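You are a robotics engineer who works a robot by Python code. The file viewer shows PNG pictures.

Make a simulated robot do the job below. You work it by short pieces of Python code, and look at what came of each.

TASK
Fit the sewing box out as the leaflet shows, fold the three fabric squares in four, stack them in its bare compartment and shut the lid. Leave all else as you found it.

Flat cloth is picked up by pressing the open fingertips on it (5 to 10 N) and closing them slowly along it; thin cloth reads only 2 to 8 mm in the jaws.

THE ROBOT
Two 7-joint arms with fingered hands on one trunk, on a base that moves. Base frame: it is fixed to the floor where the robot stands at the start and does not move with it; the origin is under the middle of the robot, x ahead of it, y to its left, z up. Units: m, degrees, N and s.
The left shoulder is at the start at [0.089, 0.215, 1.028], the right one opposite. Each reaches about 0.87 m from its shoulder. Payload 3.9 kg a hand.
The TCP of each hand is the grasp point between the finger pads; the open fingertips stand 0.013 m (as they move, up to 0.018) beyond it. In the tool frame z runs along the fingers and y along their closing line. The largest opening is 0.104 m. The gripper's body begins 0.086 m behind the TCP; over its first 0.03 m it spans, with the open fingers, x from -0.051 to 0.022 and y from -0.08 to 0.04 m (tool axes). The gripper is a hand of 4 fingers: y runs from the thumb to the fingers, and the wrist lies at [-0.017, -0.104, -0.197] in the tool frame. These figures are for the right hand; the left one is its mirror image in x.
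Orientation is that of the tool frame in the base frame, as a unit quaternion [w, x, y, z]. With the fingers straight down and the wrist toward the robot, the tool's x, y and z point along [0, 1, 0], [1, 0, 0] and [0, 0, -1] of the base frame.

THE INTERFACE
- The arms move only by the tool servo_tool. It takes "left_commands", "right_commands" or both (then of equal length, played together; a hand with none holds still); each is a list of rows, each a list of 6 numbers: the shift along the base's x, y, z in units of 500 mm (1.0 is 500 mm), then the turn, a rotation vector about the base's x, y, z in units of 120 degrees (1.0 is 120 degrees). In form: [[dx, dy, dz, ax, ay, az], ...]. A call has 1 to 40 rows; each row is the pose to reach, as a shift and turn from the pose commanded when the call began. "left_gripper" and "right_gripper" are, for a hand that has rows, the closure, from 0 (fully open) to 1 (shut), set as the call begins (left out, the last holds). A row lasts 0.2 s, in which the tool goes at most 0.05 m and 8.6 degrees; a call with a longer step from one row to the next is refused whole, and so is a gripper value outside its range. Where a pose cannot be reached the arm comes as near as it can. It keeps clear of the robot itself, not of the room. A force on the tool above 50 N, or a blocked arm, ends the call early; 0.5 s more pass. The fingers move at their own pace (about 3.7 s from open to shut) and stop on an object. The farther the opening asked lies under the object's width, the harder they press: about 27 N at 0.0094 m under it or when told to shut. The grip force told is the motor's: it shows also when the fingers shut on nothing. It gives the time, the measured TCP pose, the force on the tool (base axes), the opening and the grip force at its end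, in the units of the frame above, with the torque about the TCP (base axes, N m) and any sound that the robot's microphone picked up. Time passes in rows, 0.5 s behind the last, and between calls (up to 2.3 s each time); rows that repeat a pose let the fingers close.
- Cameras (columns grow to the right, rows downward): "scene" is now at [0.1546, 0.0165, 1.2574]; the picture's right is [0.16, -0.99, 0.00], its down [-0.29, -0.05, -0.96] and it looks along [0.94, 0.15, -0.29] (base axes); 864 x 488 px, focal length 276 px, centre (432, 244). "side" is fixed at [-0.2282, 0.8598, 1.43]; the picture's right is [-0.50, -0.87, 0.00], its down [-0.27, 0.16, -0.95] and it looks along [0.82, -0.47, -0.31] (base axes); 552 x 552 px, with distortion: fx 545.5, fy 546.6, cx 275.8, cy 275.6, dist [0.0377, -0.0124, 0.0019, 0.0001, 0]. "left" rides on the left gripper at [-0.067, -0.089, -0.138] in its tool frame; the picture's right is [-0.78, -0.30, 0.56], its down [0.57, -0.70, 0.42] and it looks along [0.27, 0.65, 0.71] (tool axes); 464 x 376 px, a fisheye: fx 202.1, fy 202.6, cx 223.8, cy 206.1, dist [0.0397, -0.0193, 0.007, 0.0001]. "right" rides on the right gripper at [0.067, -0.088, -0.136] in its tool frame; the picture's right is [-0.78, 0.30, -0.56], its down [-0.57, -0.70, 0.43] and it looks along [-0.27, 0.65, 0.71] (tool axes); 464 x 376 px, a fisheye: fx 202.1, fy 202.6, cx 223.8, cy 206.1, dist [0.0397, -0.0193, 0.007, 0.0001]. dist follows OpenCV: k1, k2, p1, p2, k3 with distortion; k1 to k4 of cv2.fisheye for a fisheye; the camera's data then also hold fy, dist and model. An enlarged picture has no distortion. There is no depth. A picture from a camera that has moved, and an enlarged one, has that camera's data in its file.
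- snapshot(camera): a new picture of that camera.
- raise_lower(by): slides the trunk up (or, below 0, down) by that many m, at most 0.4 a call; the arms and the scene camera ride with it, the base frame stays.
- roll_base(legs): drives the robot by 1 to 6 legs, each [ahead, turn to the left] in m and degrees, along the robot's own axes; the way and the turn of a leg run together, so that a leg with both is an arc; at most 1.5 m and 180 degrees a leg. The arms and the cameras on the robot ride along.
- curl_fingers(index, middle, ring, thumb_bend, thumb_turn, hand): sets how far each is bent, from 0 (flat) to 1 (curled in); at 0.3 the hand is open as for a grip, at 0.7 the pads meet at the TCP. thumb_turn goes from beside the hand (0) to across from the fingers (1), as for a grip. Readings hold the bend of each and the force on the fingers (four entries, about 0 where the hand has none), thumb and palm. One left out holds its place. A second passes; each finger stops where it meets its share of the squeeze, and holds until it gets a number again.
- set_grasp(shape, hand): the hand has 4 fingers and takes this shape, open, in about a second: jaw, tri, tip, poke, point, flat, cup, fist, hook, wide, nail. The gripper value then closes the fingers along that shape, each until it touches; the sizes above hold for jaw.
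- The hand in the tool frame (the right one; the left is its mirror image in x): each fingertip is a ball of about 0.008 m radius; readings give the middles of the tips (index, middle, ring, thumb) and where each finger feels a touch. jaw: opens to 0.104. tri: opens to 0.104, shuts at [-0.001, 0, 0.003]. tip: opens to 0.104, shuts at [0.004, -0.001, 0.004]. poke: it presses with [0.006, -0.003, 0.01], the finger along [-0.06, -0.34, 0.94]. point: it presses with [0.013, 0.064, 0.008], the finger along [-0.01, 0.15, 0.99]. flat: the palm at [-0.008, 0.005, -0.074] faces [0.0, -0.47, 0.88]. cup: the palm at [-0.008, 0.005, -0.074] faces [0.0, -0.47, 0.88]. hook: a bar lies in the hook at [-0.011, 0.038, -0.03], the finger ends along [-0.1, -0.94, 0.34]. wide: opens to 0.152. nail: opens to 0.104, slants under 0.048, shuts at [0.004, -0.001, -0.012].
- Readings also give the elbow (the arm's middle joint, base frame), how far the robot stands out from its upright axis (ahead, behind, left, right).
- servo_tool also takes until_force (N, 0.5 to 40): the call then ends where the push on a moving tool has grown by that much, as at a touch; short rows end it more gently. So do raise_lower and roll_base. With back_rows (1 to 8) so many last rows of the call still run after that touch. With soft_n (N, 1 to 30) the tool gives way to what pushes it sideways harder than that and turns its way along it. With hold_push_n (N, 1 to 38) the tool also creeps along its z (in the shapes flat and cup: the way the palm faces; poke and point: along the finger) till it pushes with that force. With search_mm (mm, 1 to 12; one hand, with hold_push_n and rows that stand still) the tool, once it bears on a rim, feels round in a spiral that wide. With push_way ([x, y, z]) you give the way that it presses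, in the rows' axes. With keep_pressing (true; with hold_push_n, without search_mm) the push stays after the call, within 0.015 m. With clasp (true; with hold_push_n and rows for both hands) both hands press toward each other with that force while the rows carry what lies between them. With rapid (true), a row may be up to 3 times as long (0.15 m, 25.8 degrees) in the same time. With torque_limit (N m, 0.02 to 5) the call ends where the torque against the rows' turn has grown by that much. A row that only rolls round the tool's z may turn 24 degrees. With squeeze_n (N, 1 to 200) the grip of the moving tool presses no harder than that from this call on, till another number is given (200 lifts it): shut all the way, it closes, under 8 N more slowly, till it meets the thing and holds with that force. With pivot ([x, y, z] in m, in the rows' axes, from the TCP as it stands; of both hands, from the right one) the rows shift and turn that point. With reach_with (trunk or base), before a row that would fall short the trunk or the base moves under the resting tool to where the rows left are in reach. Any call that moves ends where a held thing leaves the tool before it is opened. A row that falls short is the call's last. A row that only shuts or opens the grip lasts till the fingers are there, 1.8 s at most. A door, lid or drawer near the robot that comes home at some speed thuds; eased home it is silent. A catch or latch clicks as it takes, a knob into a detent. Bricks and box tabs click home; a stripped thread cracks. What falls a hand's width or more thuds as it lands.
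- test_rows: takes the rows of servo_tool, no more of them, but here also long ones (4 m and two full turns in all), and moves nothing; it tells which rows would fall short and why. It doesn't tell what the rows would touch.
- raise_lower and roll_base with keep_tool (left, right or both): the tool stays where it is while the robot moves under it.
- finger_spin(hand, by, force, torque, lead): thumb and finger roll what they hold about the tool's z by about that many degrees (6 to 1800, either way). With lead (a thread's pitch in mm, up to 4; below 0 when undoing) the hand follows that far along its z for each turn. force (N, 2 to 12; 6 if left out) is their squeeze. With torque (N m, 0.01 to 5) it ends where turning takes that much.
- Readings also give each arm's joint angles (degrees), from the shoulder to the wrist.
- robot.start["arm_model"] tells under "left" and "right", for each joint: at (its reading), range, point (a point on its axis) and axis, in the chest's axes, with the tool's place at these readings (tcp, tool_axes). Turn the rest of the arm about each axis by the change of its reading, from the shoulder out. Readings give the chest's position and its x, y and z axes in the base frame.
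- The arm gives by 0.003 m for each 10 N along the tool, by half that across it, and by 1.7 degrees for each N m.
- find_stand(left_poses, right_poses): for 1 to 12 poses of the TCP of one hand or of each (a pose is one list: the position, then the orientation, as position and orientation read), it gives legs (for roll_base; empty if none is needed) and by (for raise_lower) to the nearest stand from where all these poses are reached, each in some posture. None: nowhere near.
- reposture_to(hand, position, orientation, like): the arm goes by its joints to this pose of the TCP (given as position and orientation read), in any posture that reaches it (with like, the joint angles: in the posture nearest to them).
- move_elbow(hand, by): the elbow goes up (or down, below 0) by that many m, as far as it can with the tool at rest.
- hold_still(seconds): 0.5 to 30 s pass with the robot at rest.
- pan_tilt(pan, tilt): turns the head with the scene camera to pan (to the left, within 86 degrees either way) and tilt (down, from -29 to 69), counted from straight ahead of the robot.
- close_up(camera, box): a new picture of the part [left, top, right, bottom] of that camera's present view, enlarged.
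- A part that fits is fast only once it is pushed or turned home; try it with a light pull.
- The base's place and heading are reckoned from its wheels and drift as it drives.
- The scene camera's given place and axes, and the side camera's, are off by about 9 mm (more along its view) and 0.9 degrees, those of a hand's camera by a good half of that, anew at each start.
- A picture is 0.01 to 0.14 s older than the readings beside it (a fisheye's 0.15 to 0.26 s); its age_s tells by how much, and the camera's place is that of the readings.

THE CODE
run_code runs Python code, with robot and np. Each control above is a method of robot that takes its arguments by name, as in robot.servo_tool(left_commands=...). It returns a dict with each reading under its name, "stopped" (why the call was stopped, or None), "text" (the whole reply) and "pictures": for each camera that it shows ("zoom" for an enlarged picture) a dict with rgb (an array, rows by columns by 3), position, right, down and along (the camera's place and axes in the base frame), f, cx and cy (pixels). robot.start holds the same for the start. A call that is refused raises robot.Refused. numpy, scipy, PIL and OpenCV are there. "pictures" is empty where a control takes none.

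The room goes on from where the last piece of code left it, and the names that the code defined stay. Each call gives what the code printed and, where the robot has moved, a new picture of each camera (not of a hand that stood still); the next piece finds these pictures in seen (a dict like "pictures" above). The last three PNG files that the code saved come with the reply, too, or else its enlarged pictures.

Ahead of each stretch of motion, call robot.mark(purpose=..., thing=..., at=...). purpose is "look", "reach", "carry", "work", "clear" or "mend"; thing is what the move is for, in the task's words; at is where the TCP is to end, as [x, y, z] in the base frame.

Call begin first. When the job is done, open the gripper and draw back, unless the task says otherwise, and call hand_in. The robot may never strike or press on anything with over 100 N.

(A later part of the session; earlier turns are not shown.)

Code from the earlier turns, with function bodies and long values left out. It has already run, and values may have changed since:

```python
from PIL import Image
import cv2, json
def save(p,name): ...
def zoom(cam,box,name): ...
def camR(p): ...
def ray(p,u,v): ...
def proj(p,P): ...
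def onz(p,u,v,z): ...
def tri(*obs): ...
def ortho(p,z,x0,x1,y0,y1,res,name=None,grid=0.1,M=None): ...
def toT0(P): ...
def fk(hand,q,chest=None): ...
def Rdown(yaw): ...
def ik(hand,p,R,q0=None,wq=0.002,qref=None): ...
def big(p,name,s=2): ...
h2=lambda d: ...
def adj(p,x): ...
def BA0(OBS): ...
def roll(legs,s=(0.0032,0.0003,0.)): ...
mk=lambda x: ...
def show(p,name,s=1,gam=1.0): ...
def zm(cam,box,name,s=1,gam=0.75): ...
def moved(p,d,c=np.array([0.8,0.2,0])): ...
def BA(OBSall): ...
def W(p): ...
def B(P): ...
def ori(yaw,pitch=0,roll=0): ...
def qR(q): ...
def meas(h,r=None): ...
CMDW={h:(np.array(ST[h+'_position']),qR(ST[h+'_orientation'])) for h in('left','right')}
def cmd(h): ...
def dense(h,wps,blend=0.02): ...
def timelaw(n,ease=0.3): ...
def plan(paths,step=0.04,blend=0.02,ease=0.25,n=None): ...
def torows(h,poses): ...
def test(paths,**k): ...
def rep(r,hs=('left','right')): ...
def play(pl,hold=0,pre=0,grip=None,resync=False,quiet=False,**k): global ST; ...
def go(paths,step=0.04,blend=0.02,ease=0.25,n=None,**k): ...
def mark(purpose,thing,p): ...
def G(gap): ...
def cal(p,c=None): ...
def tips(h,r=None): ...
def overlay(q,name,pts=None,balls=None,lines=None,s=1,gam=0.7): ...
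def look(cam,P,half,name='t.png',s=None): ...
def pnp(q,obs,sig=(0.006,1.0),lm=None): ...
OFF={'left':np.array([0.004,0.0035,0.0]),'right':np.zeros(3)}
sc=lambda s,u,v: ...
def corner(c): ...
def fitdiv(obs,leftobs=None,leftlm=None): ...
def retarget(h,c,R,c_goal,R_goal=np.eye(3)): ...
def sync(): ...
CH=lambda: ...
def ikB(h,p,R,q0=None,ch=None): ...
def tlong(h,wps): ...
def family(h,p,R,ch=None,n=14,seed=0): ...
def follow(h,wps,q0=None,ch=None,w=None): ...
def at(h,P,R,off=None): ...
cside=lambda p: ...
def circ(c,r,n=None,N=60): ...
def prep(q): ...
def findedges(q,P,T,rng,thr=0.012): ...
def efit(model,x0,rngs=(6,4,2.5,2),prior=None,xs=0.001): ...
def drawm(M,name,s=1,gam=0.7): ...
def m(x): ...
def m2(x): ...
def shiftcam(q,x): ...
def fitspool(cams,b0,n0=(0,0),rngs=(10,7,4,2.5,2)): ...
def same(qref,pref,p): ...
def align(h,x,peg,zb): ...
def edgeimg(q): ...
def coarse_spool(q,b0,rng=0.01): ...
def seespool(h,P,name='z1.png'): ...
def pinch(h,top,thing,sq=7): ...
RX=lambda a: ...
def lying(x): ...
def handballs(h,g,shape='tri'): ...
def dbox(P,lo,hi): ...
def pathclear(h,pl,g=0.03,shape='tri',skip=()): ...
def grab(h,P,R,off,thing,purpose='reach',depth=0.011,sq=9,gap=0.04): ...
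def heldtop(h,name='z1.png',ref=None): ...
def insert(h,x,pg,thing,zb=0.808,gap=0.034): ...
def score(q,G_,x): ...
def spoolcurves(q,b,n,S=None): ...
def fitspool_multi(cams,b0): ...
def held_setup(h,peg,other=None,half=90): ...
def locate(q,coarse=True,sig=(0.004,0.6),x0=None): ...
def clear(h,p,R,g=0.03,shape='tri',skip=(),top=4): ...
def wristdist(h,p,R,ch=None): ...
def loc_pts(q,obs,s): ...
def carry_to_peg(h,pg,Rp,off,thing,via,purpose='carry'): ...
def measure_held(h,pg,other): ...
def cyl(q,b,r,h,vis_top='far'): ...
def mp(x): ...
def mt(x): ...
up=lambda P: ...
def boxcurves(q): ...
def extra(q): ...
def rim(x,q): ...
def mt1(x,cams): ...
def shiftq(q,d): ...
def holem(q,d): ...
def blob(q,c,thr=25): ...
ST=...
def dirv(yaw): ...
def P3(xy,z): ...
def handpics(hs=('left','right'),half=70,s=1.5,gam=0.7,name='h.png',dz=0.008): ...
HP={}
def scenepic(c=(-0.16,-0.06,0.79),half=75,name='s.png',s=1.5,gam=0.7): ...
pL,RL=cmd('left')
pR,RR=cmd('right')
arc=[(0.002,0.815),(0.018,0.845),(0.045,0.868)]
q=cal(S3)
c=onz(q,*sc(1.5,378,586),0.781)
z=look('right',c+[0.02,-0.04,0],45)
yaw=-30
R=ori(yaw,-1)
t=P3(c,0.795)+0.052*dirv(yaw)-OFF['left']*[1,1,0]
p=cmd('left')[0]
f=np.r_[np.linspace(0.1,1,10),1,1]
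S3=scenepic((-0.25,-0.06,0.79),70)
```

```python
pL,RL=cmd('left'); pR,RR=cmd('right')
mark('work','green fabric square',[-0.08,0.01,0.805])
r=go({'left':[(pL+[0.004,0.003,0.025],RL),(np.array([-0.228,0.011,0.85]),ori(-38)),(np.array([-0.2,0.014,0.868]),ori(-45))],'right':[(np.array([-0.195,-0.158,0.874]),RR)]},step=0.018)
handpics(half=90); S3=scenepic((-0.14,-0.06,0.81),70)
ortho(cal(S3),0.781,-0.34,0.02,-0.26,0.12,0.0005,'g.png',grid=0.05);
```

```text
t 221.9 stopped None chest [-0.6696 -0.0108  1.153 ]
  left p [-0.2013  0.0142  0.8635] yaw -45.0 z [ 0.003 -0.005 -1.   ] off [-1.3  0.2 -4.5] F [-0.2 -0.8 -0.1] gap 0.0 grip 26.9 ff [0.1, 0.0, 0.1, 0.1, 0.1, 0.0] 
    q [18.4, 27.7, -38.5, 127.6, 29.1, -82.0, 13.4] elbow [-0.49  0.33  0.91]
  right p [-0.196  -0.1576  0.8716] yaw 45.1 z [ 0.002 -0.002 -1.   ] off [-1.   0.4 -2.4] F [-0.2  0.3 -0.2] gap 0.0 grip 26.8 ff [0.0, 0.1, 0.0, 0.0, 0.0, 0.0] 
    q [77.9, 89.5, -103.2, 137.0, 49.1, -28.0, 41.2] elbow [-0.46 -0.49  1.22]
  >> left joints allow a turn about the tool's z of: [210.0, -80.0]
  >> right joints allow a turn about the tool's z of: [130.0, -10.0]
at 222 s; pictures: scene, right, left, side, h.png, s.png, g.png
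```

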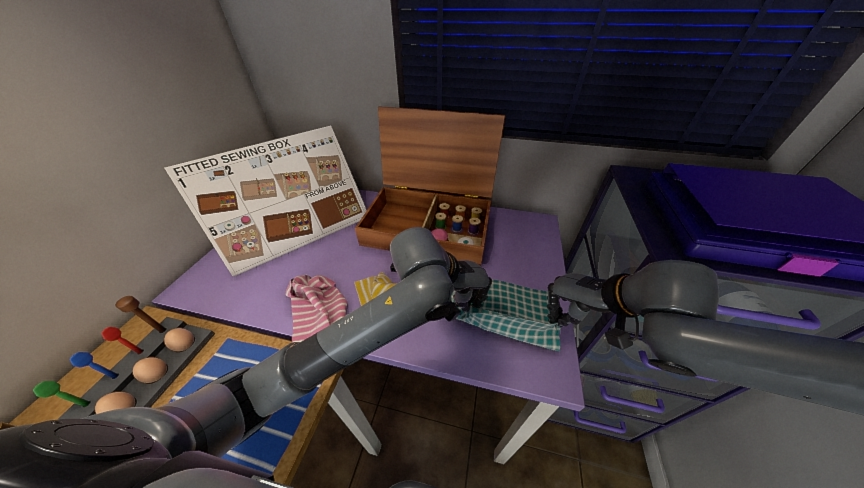

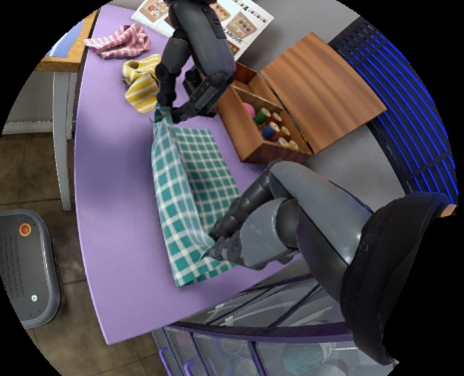

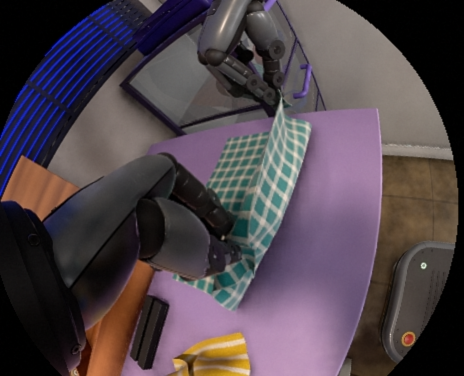

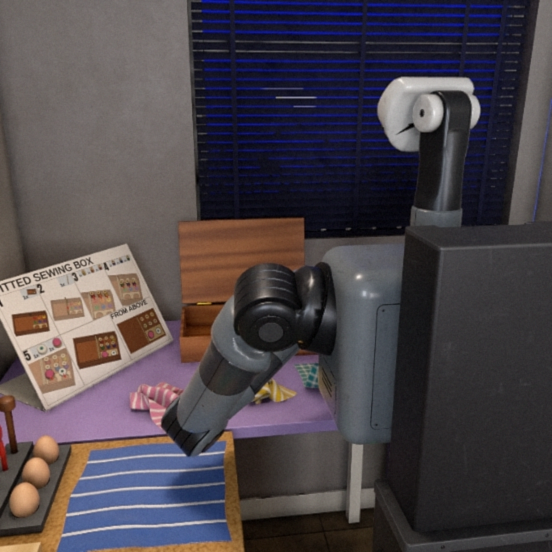

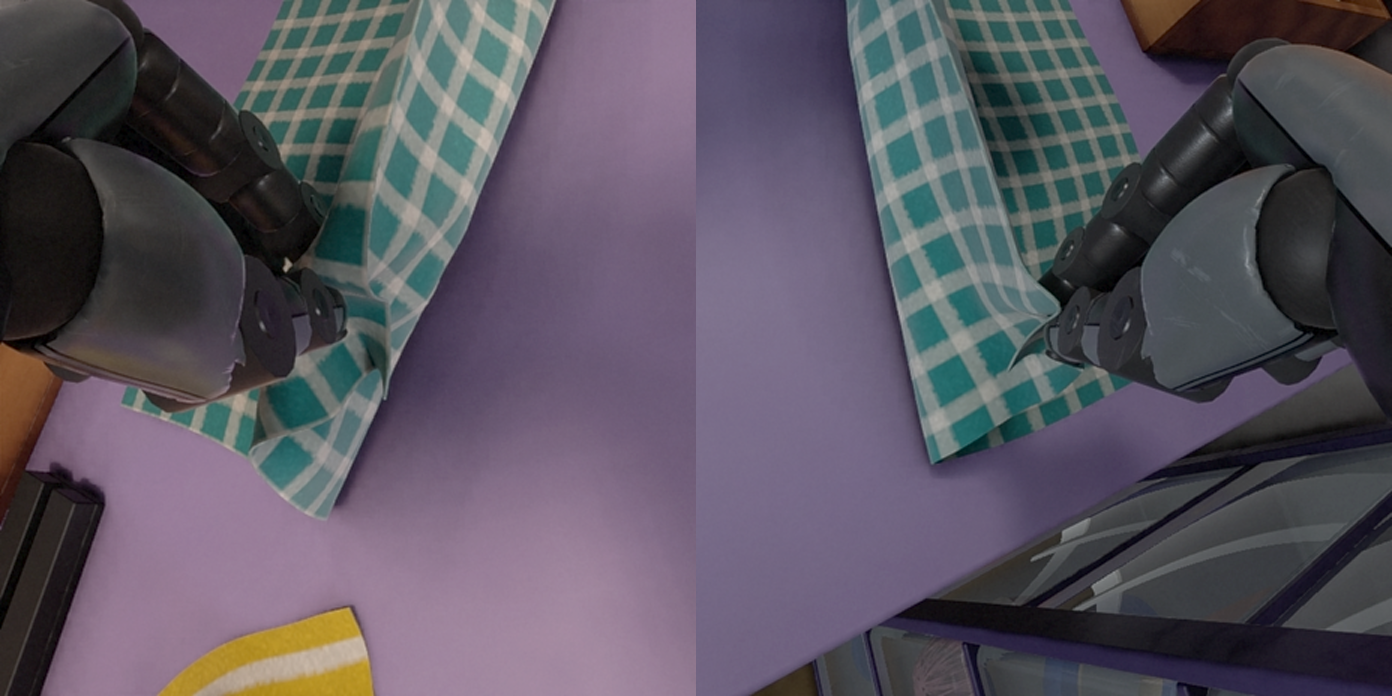

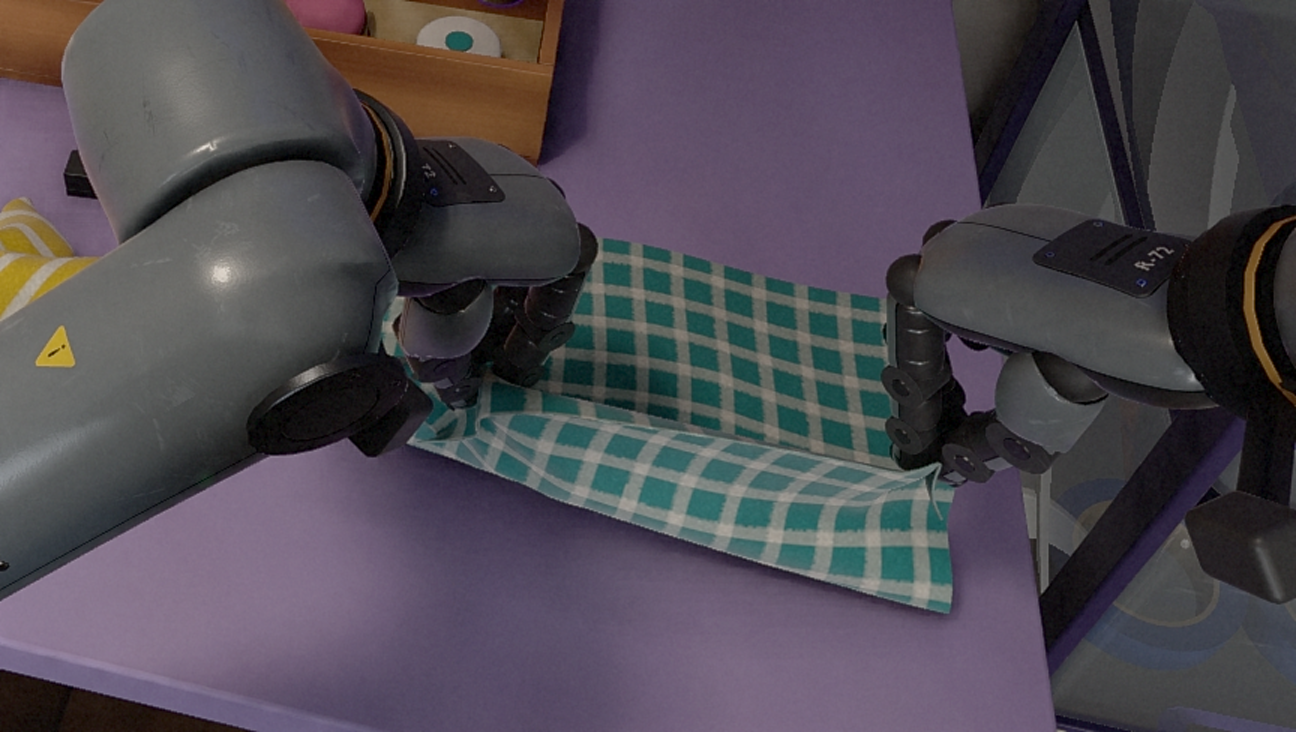

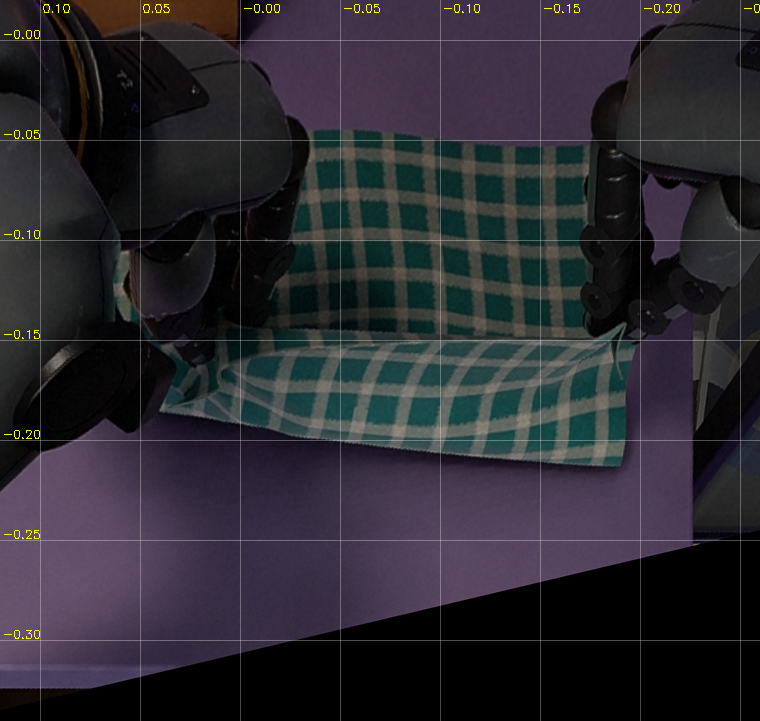

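```python
def hcal(z,h=None):
    h=h or z['cam']; q=cal(z,h); R=meas(h)[1]
    return shiftq(q,-R@np.array([0.0013,0,-0.004]) if h=='left' else R@np.array([0.003,0,0]))
print('BL',onz(hcal(HP['left']),*sc(1.5,123,404),0.781))
ZL=look('left',[-0.1,-0.15,0.79],60); ZR=look('right',[-0.08,0.0,0.79],60)
a=ortho(hcal(ZL),0.781,-0.25,0.02,-0.26,-0.03,0.0005,None,grid=0.05); b=ortho(hcal(ZR),0.781,-0.25,0.02,-0.1,0.13,0.0005,None,grid=0.05)
Image.fromarray(np.hstack([b,a])).save('g.png')
```

```text
BL [-0.058   0.0813  0.781 ]
at 222 s; pictures: g.png
```

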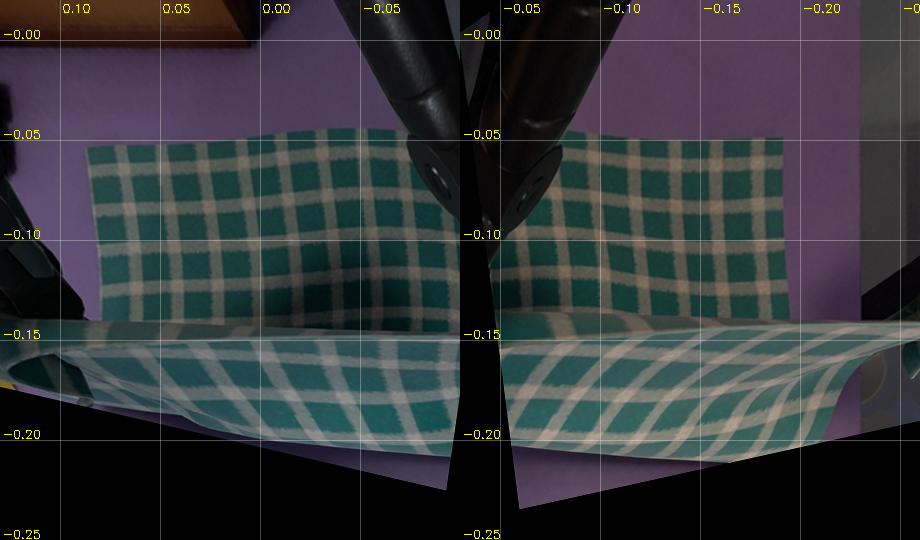

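```python
pL,RL=cmd('left'); pR,RR=cmd('right')
tL=np.array([-0.113,0.026,0.808])-OFF['left']; tR=np.array([-0.097,-0.147,0.808])-OFF['right']
mark('work','green fabric square',tL)
r=go({'left':[(np.array([-0.16,0.018,0.856]),RL),(tL+[-0.012,0,0.02],RL),(tL,RL)],'right':[(np.array([-0.148,-0.15,0.862]),RR),(tR+[-0.012,0,0.022],RR),(tR,RR)]},step=0.018)
handpics(half=90); S3=scenepic((-0.12,-0.06,0.80),60)
ortho(cal(S3),0.784,-0.26,0.02,-0.26,0.12,0.0005,'g.png',grid=0.05);
```

```text
t 224.0 stopped None chest [-0.6694 -0.0109  1.1529]
  left p [-0.1165  0.0219  0.8041] yaw -45.0 z [ 0.001 -0.004 -1.   ] off [-0.5 -0.1 -4.9] F [-0.2 -0.4  0.5] gap 0.0 grip 27.0 ff [0.0, 0.0, 0.0, 0.1, 0.0, 0.0] 
    q [24.8, 25.1, -37.7, 106.4, 33.7, -70.0, 4.9] elbow [-0.45  0.31  0.92]
  right p [-0.1    -0.1436  0.806 ] yaw 45.1 z [ 0.  0. -1.] off [-1.  -0.3 -2.5] F [-0.5 -0.1  0.1] gap 0.0 grip 27.1 ff [0.0, 0.0, 0.1, 0.1, 0.0, 0.0] 
    q [76.4, 69.5, -104.3, 111.8, 55.3, -21.2, 36.7] elbow [-0.38 -0.44  1.18]
  >> left joints allow a turn about the tool's z of: [190.0, -100.0]
  >> right joints allow a turn about the tool's z of: [150.0, 0.0]
at 224 s; pictures: scene, right, left, side, h.png, s.png, g.png
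```

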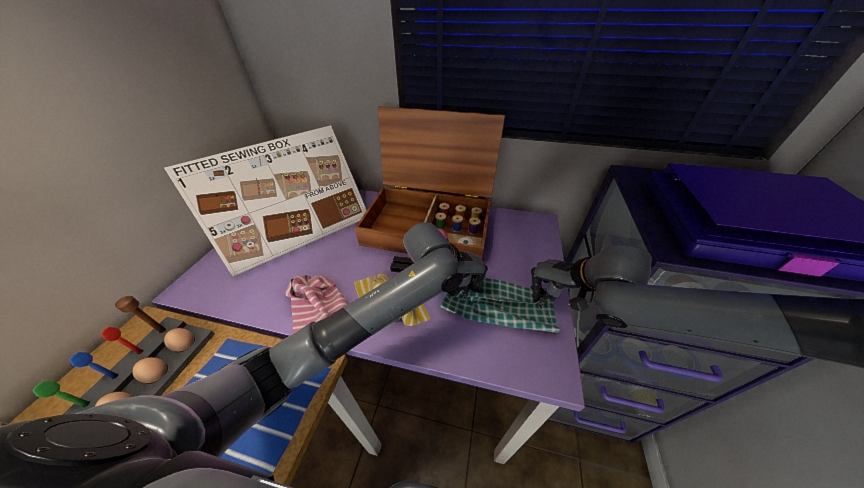

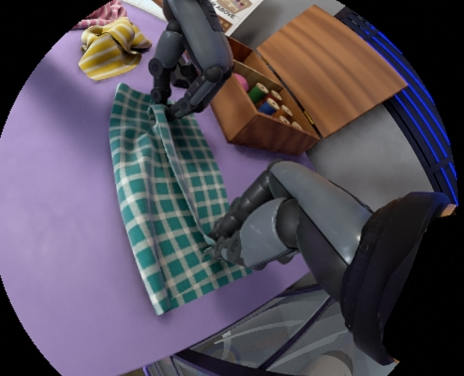

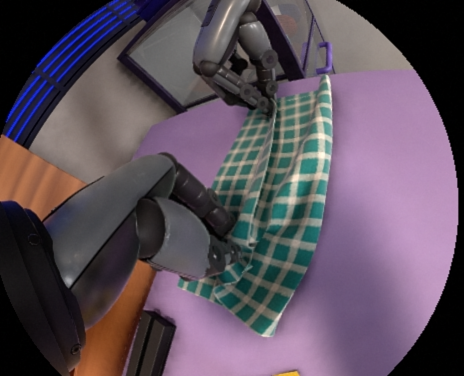

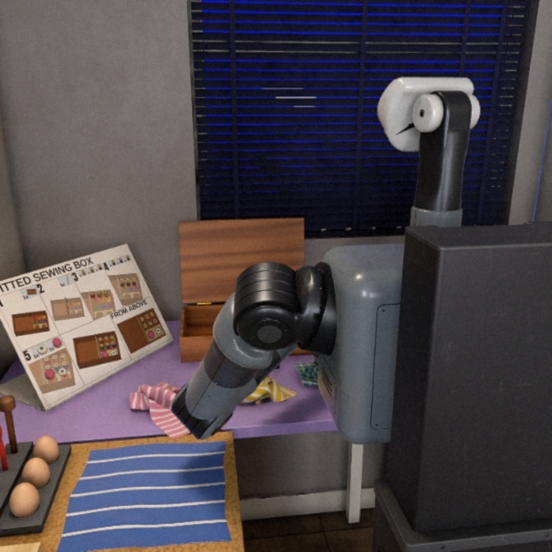

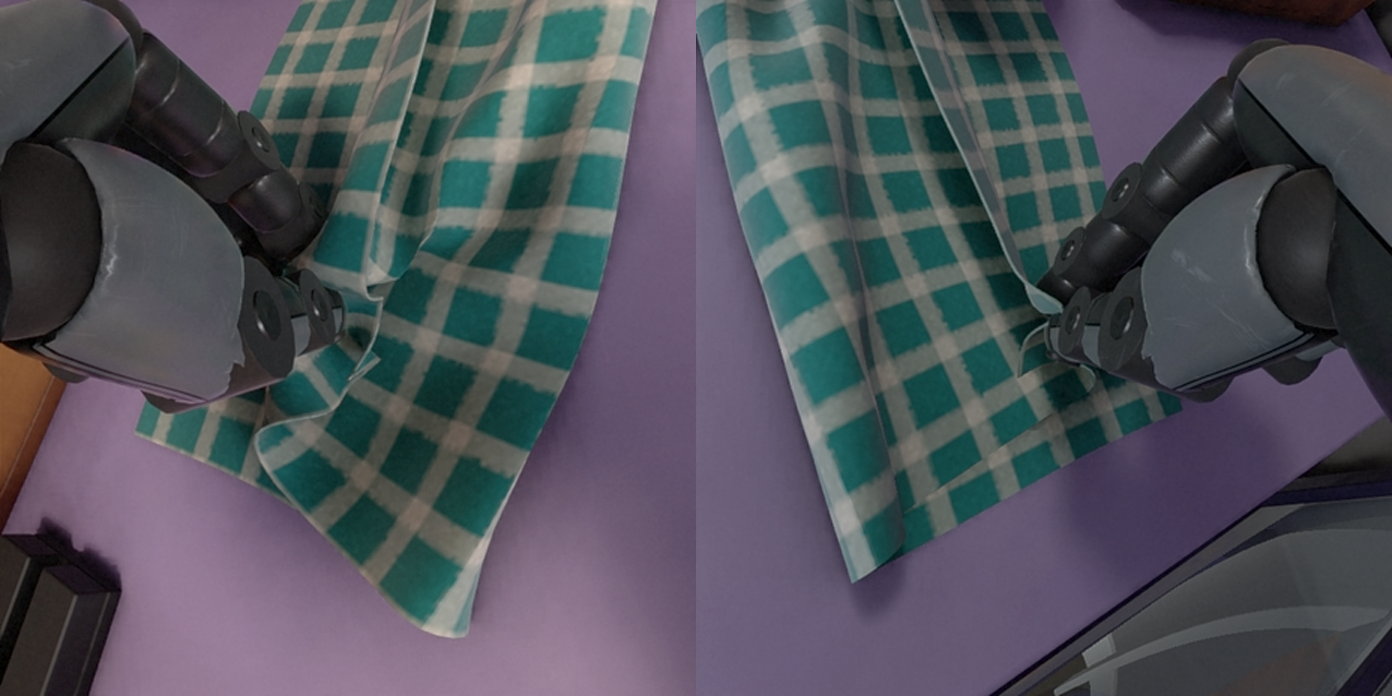

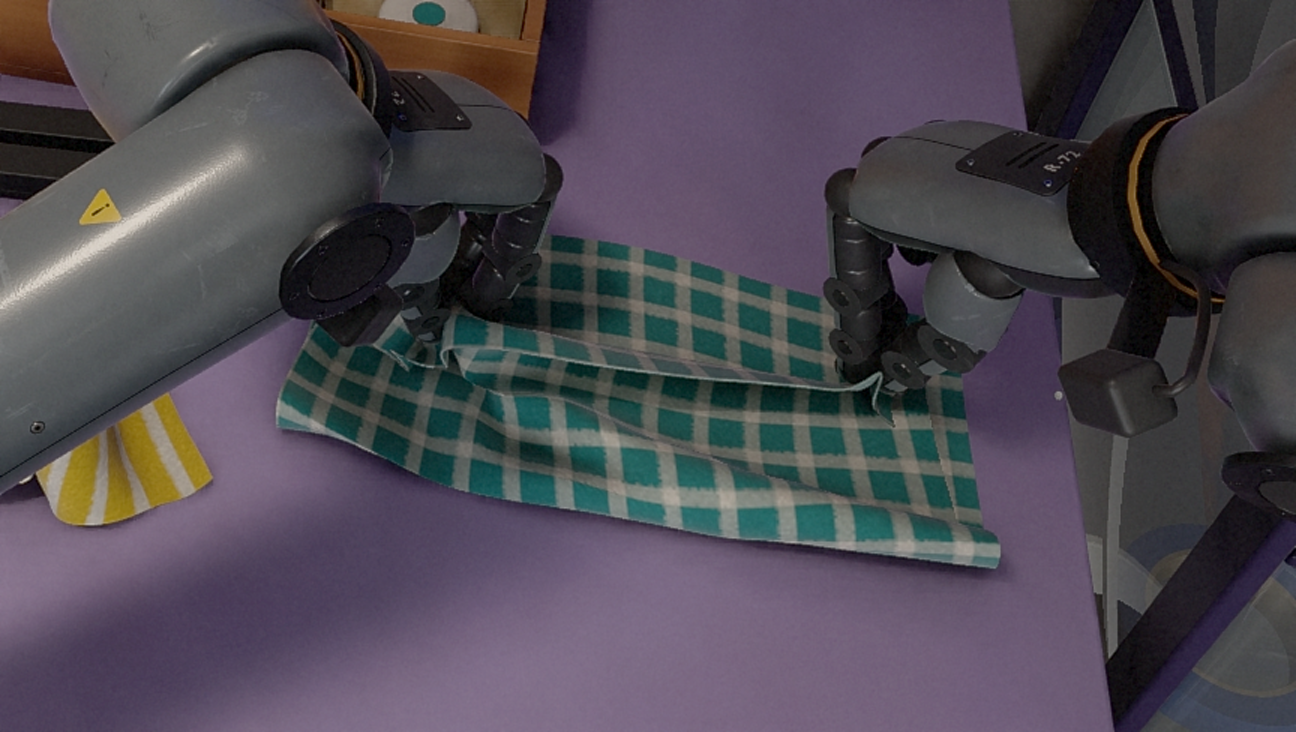

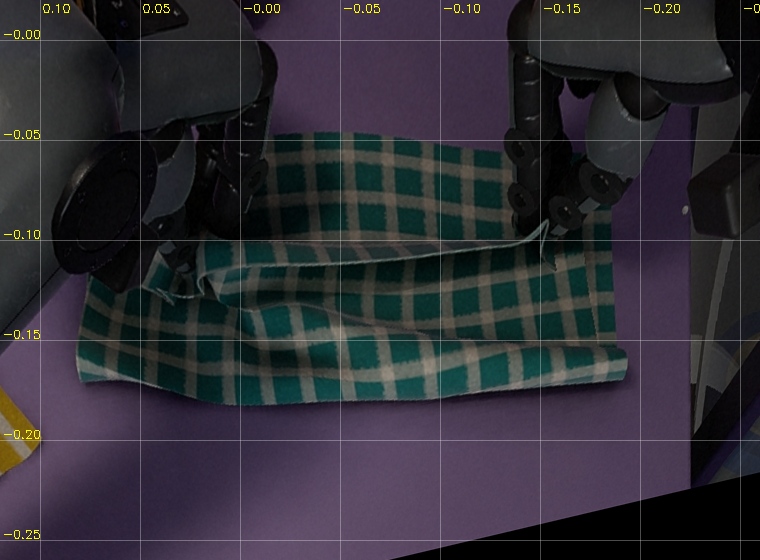

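```python
pL,RL=cmd('left'); pR,RR=cmd('right')
mark('clear','green fabric square',pL+[0.015,0.01,0.06])
ds=[(0,0,0.001),(0.001,0,0.002),(0.002,0.001,0.004),(0.004,0.002,0.008),(0.007,0.004,0.015),(0.011,0.007,0.026),(0.015,0.01,0.04),(0.018,0.012,0.052),(0.02,0.013,0.058)]
r=play({'left':[(pL+np.array(d),RL) for d in ds],'right':[(pR+np.array(d)*[1,-1,1],RR) for d in ds]},grip={'left':G(0.052),'right':G(0.052)})
handpics(half=100,dz=0.06); S3=scenepic((-0.12,-0.06,0.80),60)
ortho(cal(S3),0.784,-0.26,0.02,-0.26,0.12,0.0005,'g.png',grid=0.05);
```

```text
t 226.1 stopped None chest [-0.6694 -0.0107  1.1527]
  left p [-0.0966  0.0352  0.862 ] yaw -45.1 z [ 0.003 -0.005 -1.   ] off [-0.6  0.2 -5. ] F [-0.  -0.4 -0.1] gap 0.0524 grip 0.0 ff [0.0, 0.1, 0.1, 0.0, 0.0, 0.1] 
    q [30.4, 26.5, -33.1, 107.8, 39.4, -76.4, 4.8] elbow [-0.43  0.31  0.94]
  right p [-0.0801 -0.1568  0.8638] yaw 45.1 z [ 0.002 -0.002 -1.   ] off [-1.1 -0.5 -2.7] F [-0.5  0.1 -0.1] gap 0.0513 grip 0.0 ff [0.0, 0.0, 0.0, 0.1, 0.0, 0.1] 
    q [88.6, 72.6, -108.2, 112.9, 75.0, -22.5, 23.9] elbow [-0.38 -0.44  1.23]
  >> left joints allow a turn about the tool's z of: [180.0, -100.0]
  >> right joints allow a turn about the tool's z of: [0.0, 0.0]
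at 226 s; pictures: scene, right, left, side, h.png, s.png, g.png
```

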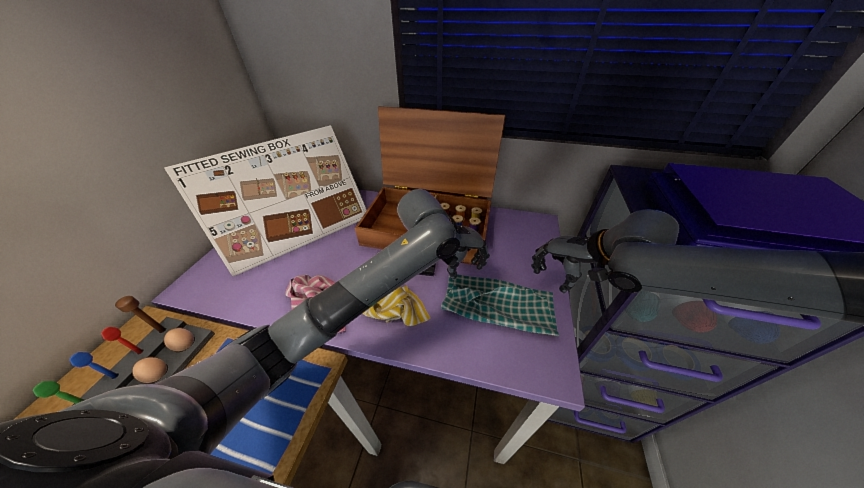

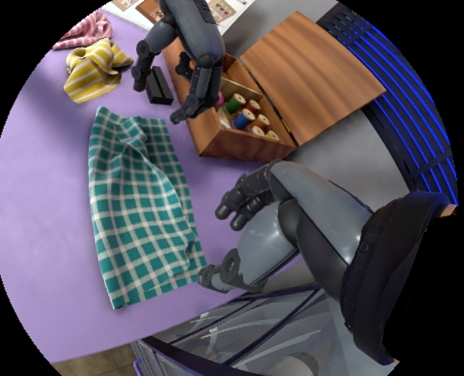

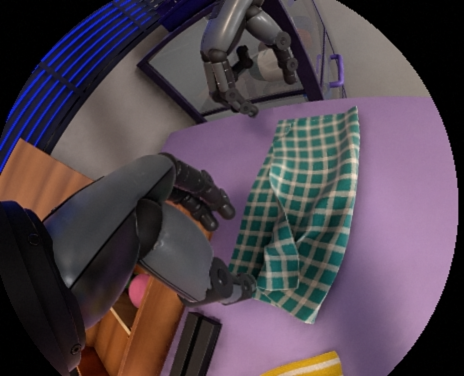

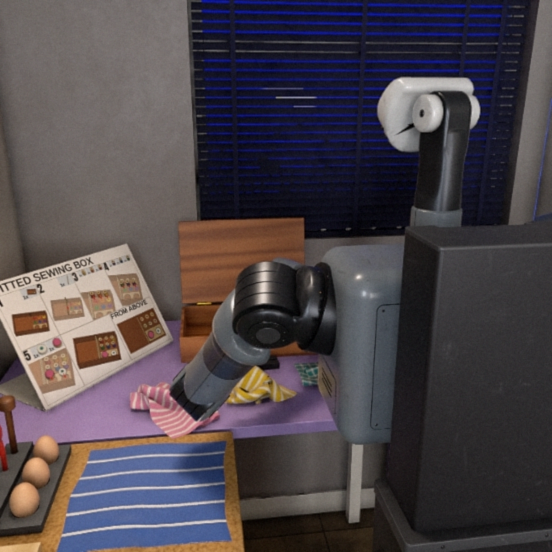

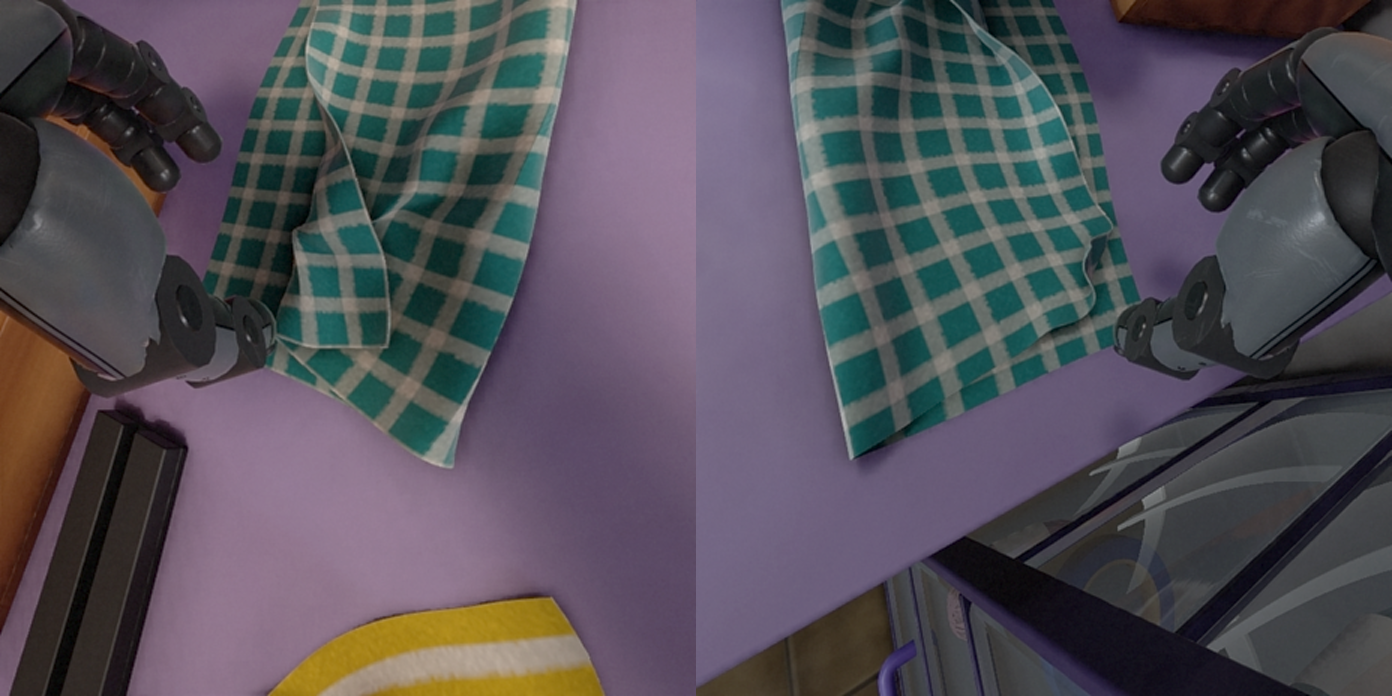

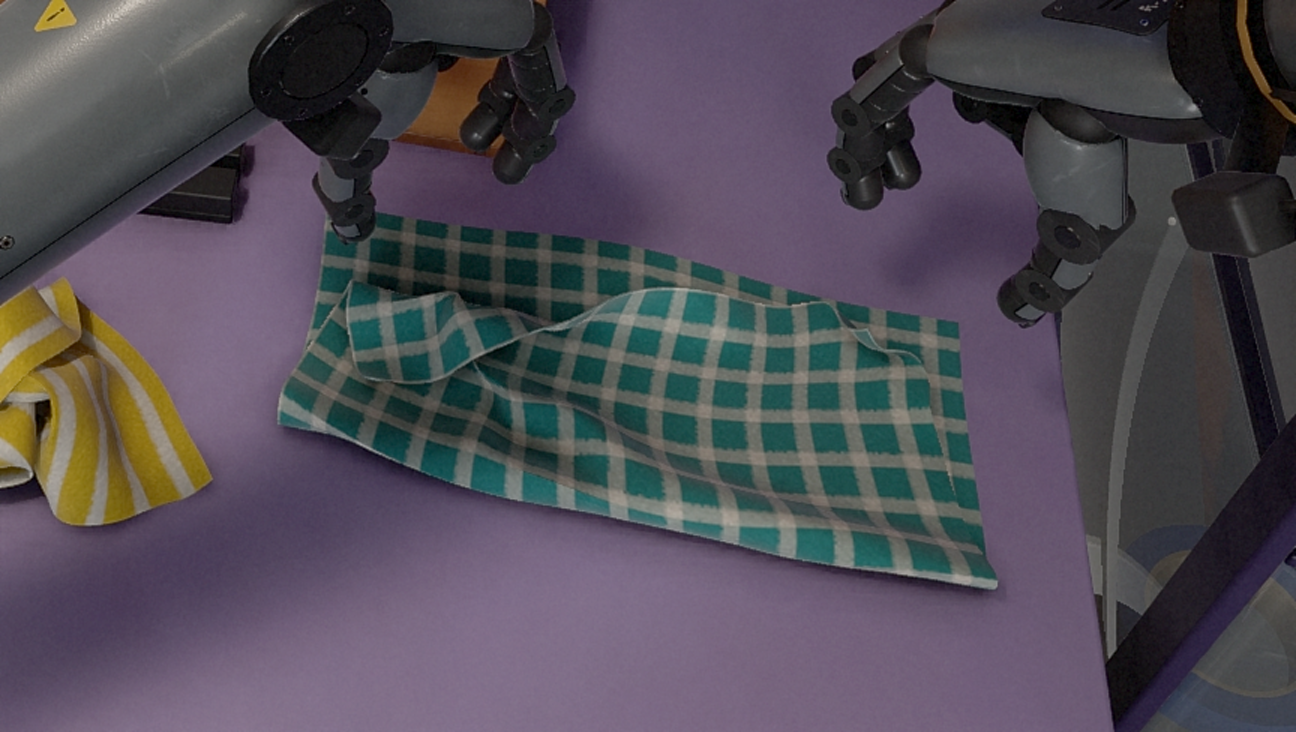

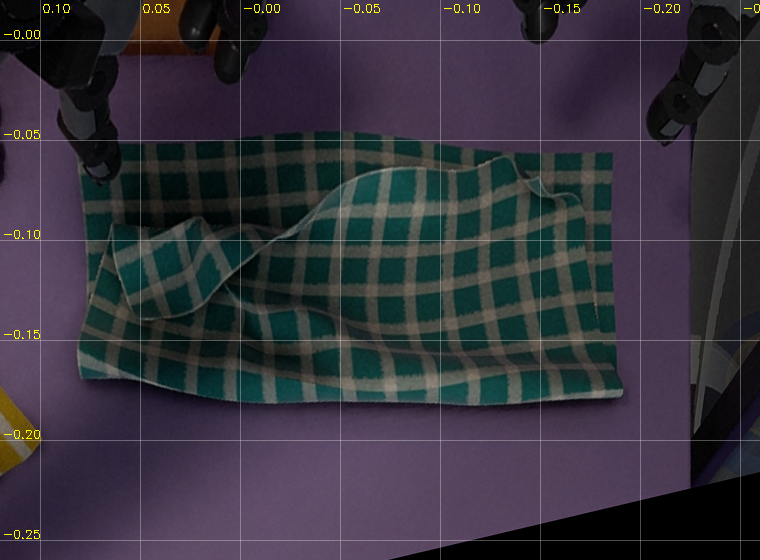

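```python
def multi(zs,name='h.png',H=700,gam=0.7):
    ims=[]
    for z in zs:
        im=(255*(z['rgb']/255.)**gam).astype(np.uint8)
        if im.shape[1]>im.shape[0]: x0=(im.shape[1]-im.shape[0])//2; im=im[:,x0:x0+im.shape[0]]
        ims.append(cv2.resize(im,(H,H),interpolation=cv2.INTER_CUBIC))
    Image.fromarray(np.hstack(ims)).save(name)
A=[look('scene',[-0.085,-0.155,0.79],20),look('right',[-0.085,-0.155,0.79],36),look('left',[-0.085,-0.155,0.79],30)]; multi(A,'c1.png',620)
Bq=[look('scene',[-0.12,0.03,0.79],24),look('right',[-0.12,0.03,0.79],34),look('left',[-0.12,0.03,0.79],55)]; multi(Bq,'c2.png',620)
```

```text
at 226 s; pictures: c1.png, c2.png
```

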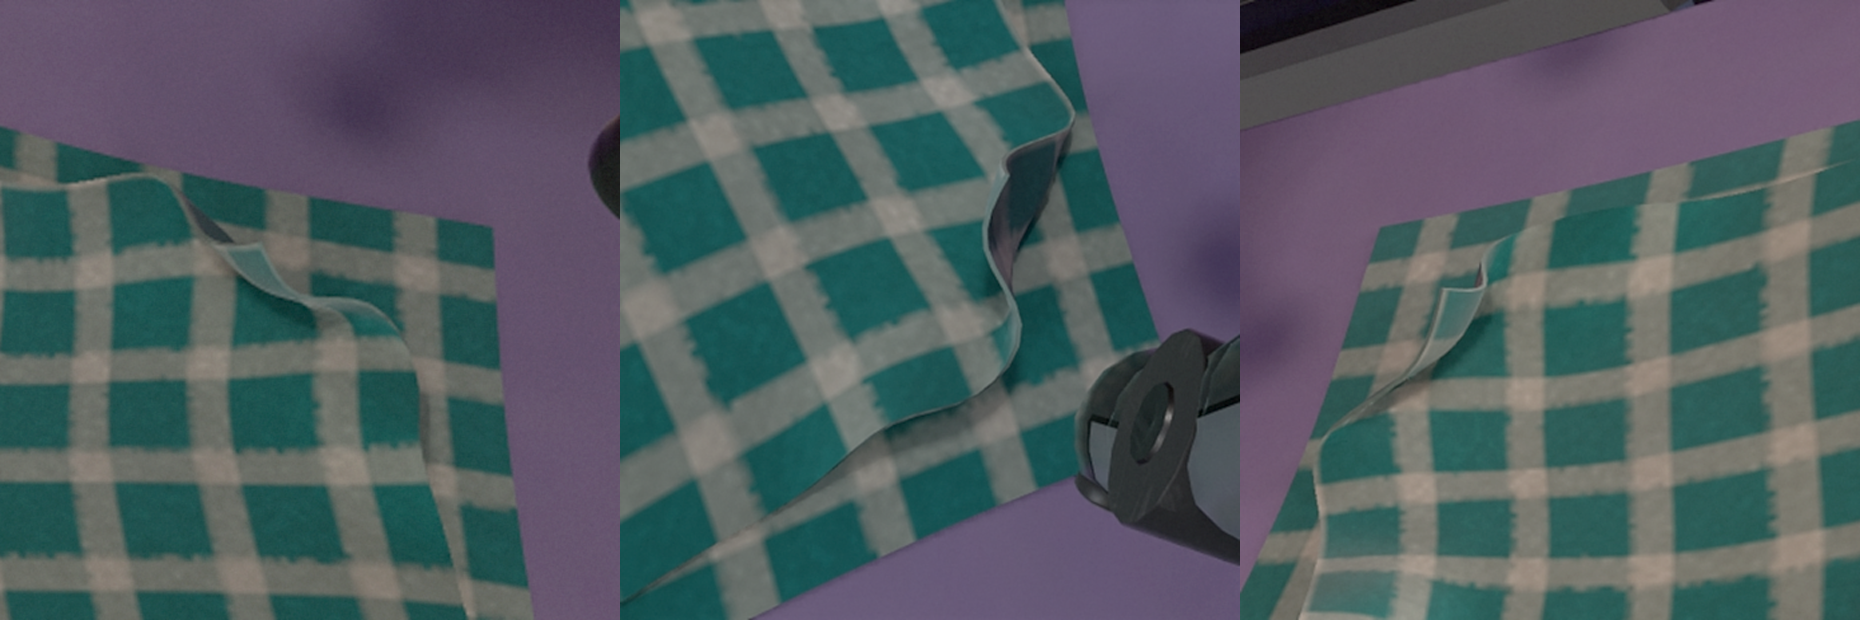

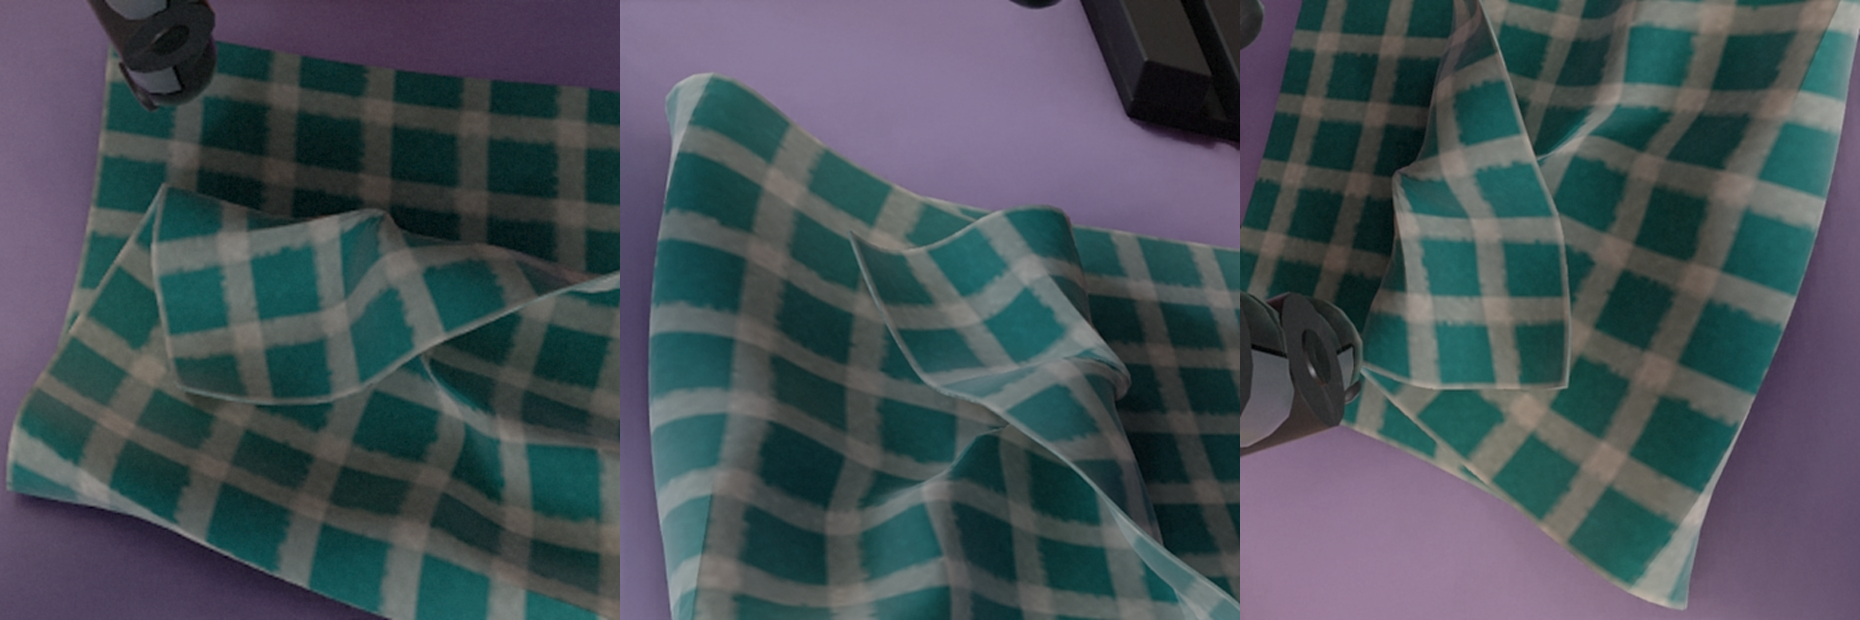

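```python
def mq(z): return cal(z) if z['cam']=='scene' else (cside(z) if z['cam']=='side' else hcal(z))
def mpx(z,u,v,H=620):
    h,w=z['rgb'].shape[:2]; s=H/h; u%=H
    return (u+.5)/s-.5+(w-h)//2,(v+.5)/s-.5
def mtri(zs,pts,H=620):
    P,e=tri(*[(mq(z),*mpx(z,*p,H)) for z,p in zip(zs,pts) if p is not None]); return P,(e*1000).round(1)
print('hem corner',mtri(Bq,[(185,392),(850,231),(1566,387)]))
print('hem fold at left edge',mtri(Bq,[(163,184),(1050,207),(1362,368)]))
print('hem fold mid',mtri(Bq,[(385,213),(1100,352),(1394,178)]))
print('hem edge',mtri(Bq,[(345,398),(930,385),(1562,215)]))
print('crease left top',mtri(Bq,[(18,410),(712,74),(1655,590)]))
print('right ear tip',mtri(A,[(218,246),(1005,157),(1443,288)]))
print('right ear base1',mtri(A,[(160,176),(1072,115),(1515,235)]))
print('right ear base2',mtri(A,[(400,330),(1005,375),(1320,440)]))
print('BR',mtri(A,[(492,227),None,(1381,228)]))
```

```text
hem corner (array([-0.1445,  0.0505,  0.7957]), array([3.1, 2.6, 0.9]))
hem fold at left edge (array([-0.1052,  0.062 ,  0.8037]), array([1.4, 1.2, 0.5]))
hem fold mid (array([-0.1031,  0.0199,  0.8065]), array([2.8, 0.8, 2.6]))
hem edge (array([-0.1347,  0.0187,  0.7905]), array([4. , 2.3, 3. ]))
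crease left top (array([-0.1648,  0.0771,  0.8042]), array([1.5, 2.6, 2.8]))
right ear tip (array([-0.088 , -0.1389,  0.813 ]), array([5.6, 2.7, 3.2]))
right ear base1 (array([-0.0935, -0.1333,  0.8285]), array([10.1, 12. ,  9.7]))
right ear base2 (array([-0.0498, -0.1708,  0.7517]), array([11.1, 13.2, 17.7]))
BR (array([-0.0553, -0.1863,  0.7872]), array([2.8, 2.8]))
at 226 s; pictures: none, as the robot has not moved
```

```python
def resz():
    "take up the creep of a pressing call; only in free air"
    for h in('left','right'): CMDW[h]=(np.array(ST[h+'_position']),CMDW[h][1])
resz()
RL=ori(12,3); RR=ori(45,-10)
tl=np.array([-0.160,0.042,0.822])-OFF['left']
ft=np.array([-0.0106,0.033,0.004])
def rp(u,v,z): return (np.array([u,v,z+0.0085])-RR@ft-OFF['right'],RR)
paths={'left':[(tl+[0.005,0,0.025],ori(-5,2)),(tl,RL)],'right':[rp(-0.108,-0.123,0.815),rp(-0.105,-0.126,0.792)]}
test(paths,step=0.02)
mark('mend','green fabric square',tl)
r=go(paths,step=0.02,blend=0.01,grip={'left':G(0.004)},quiet=True)
r=go({'right':[rp(-0.095,-0.136,0.7885),rp(-0.045,-0.184,0.7875),rp(-0.03,-0.198,0.80),rp(-0.03,-0.2,0.835)]},step=0.012,blend=0.006)
A=[look('scene',[-0.085,-0.155,0.79],24),look('right',[-0.085,-0.155,0.79],50),look('left',[-0.085,-0.155,0.79],30)]; multi(A,'c1.png',620)
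Bq=[look('scene',[-0.12,0.03,0.79],24),look('right',[-0.14,0.04,0.80],30),look('left',[-0.14,0.04,0.79],70)]; multi(Bq,'c2.png',620)
rep(ST,['left'])
```

```text
21 rows: every row is in reach
left fingertips at the last pose, as now bent (base frame): [[0.761, 0.177, 0.821], [0.765, 0.198, 0.821], [0.725, 0.224, 0.877], [0.695, 0.199, 0.819]]
right fingertips at the last pose, as now bent (base frame): [[0.714, 0.043, 0.801], [0.723, 0.024, 0.801], [0.702, -0.006, 0.865], [0.657, 0.008, 0.814]]
t 234.3 stopped None chest [-0.6694 -0.0109  1.1537]
  right p [-0.062  -0.2105  0.8535] yaw 45.0 z [-0.121 -0.126 -0.985] off [ 0.   0.8 -0.2] F [-0.1 -0.4 -0.1] gap 0.0513 grip 0.0 ff [0.0, 0.0, 0.0, 0.0, 0.1, 0.0] 
    q [89.2, 69.3, -106.0, 102.0, 96.7, -34.1, 2.8] elbow [-0.37 -0.43  1.22]
  >> right joints allow a turn about the tool's z of: [190.0, -90.0]
t 234.3 stopped None chest [-0.6694 -0.0109  1.1537]
  left p [-0.1633  0.038   0.8235] yaw 12.2 z [ 0.049  0.01  -0.999] off [-0.3  0.   0.5] F [-0.1 -0.3  0.1] gap 0.0033 grip 0.1 ff [0.1, 0.0, 0.1, 0.0, 0.0, 0.0] 
    q [15.1, 13.7, -46.2, 112.7, -14.9, -93.2, 60.2] elbow [-0.5   0.26  0.88]
  >> right joints allow a turn about the tool's z of: [190.0, -90.0]
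at 234 s; pictures: scene, right, left, side, c1.png, c2.png
```

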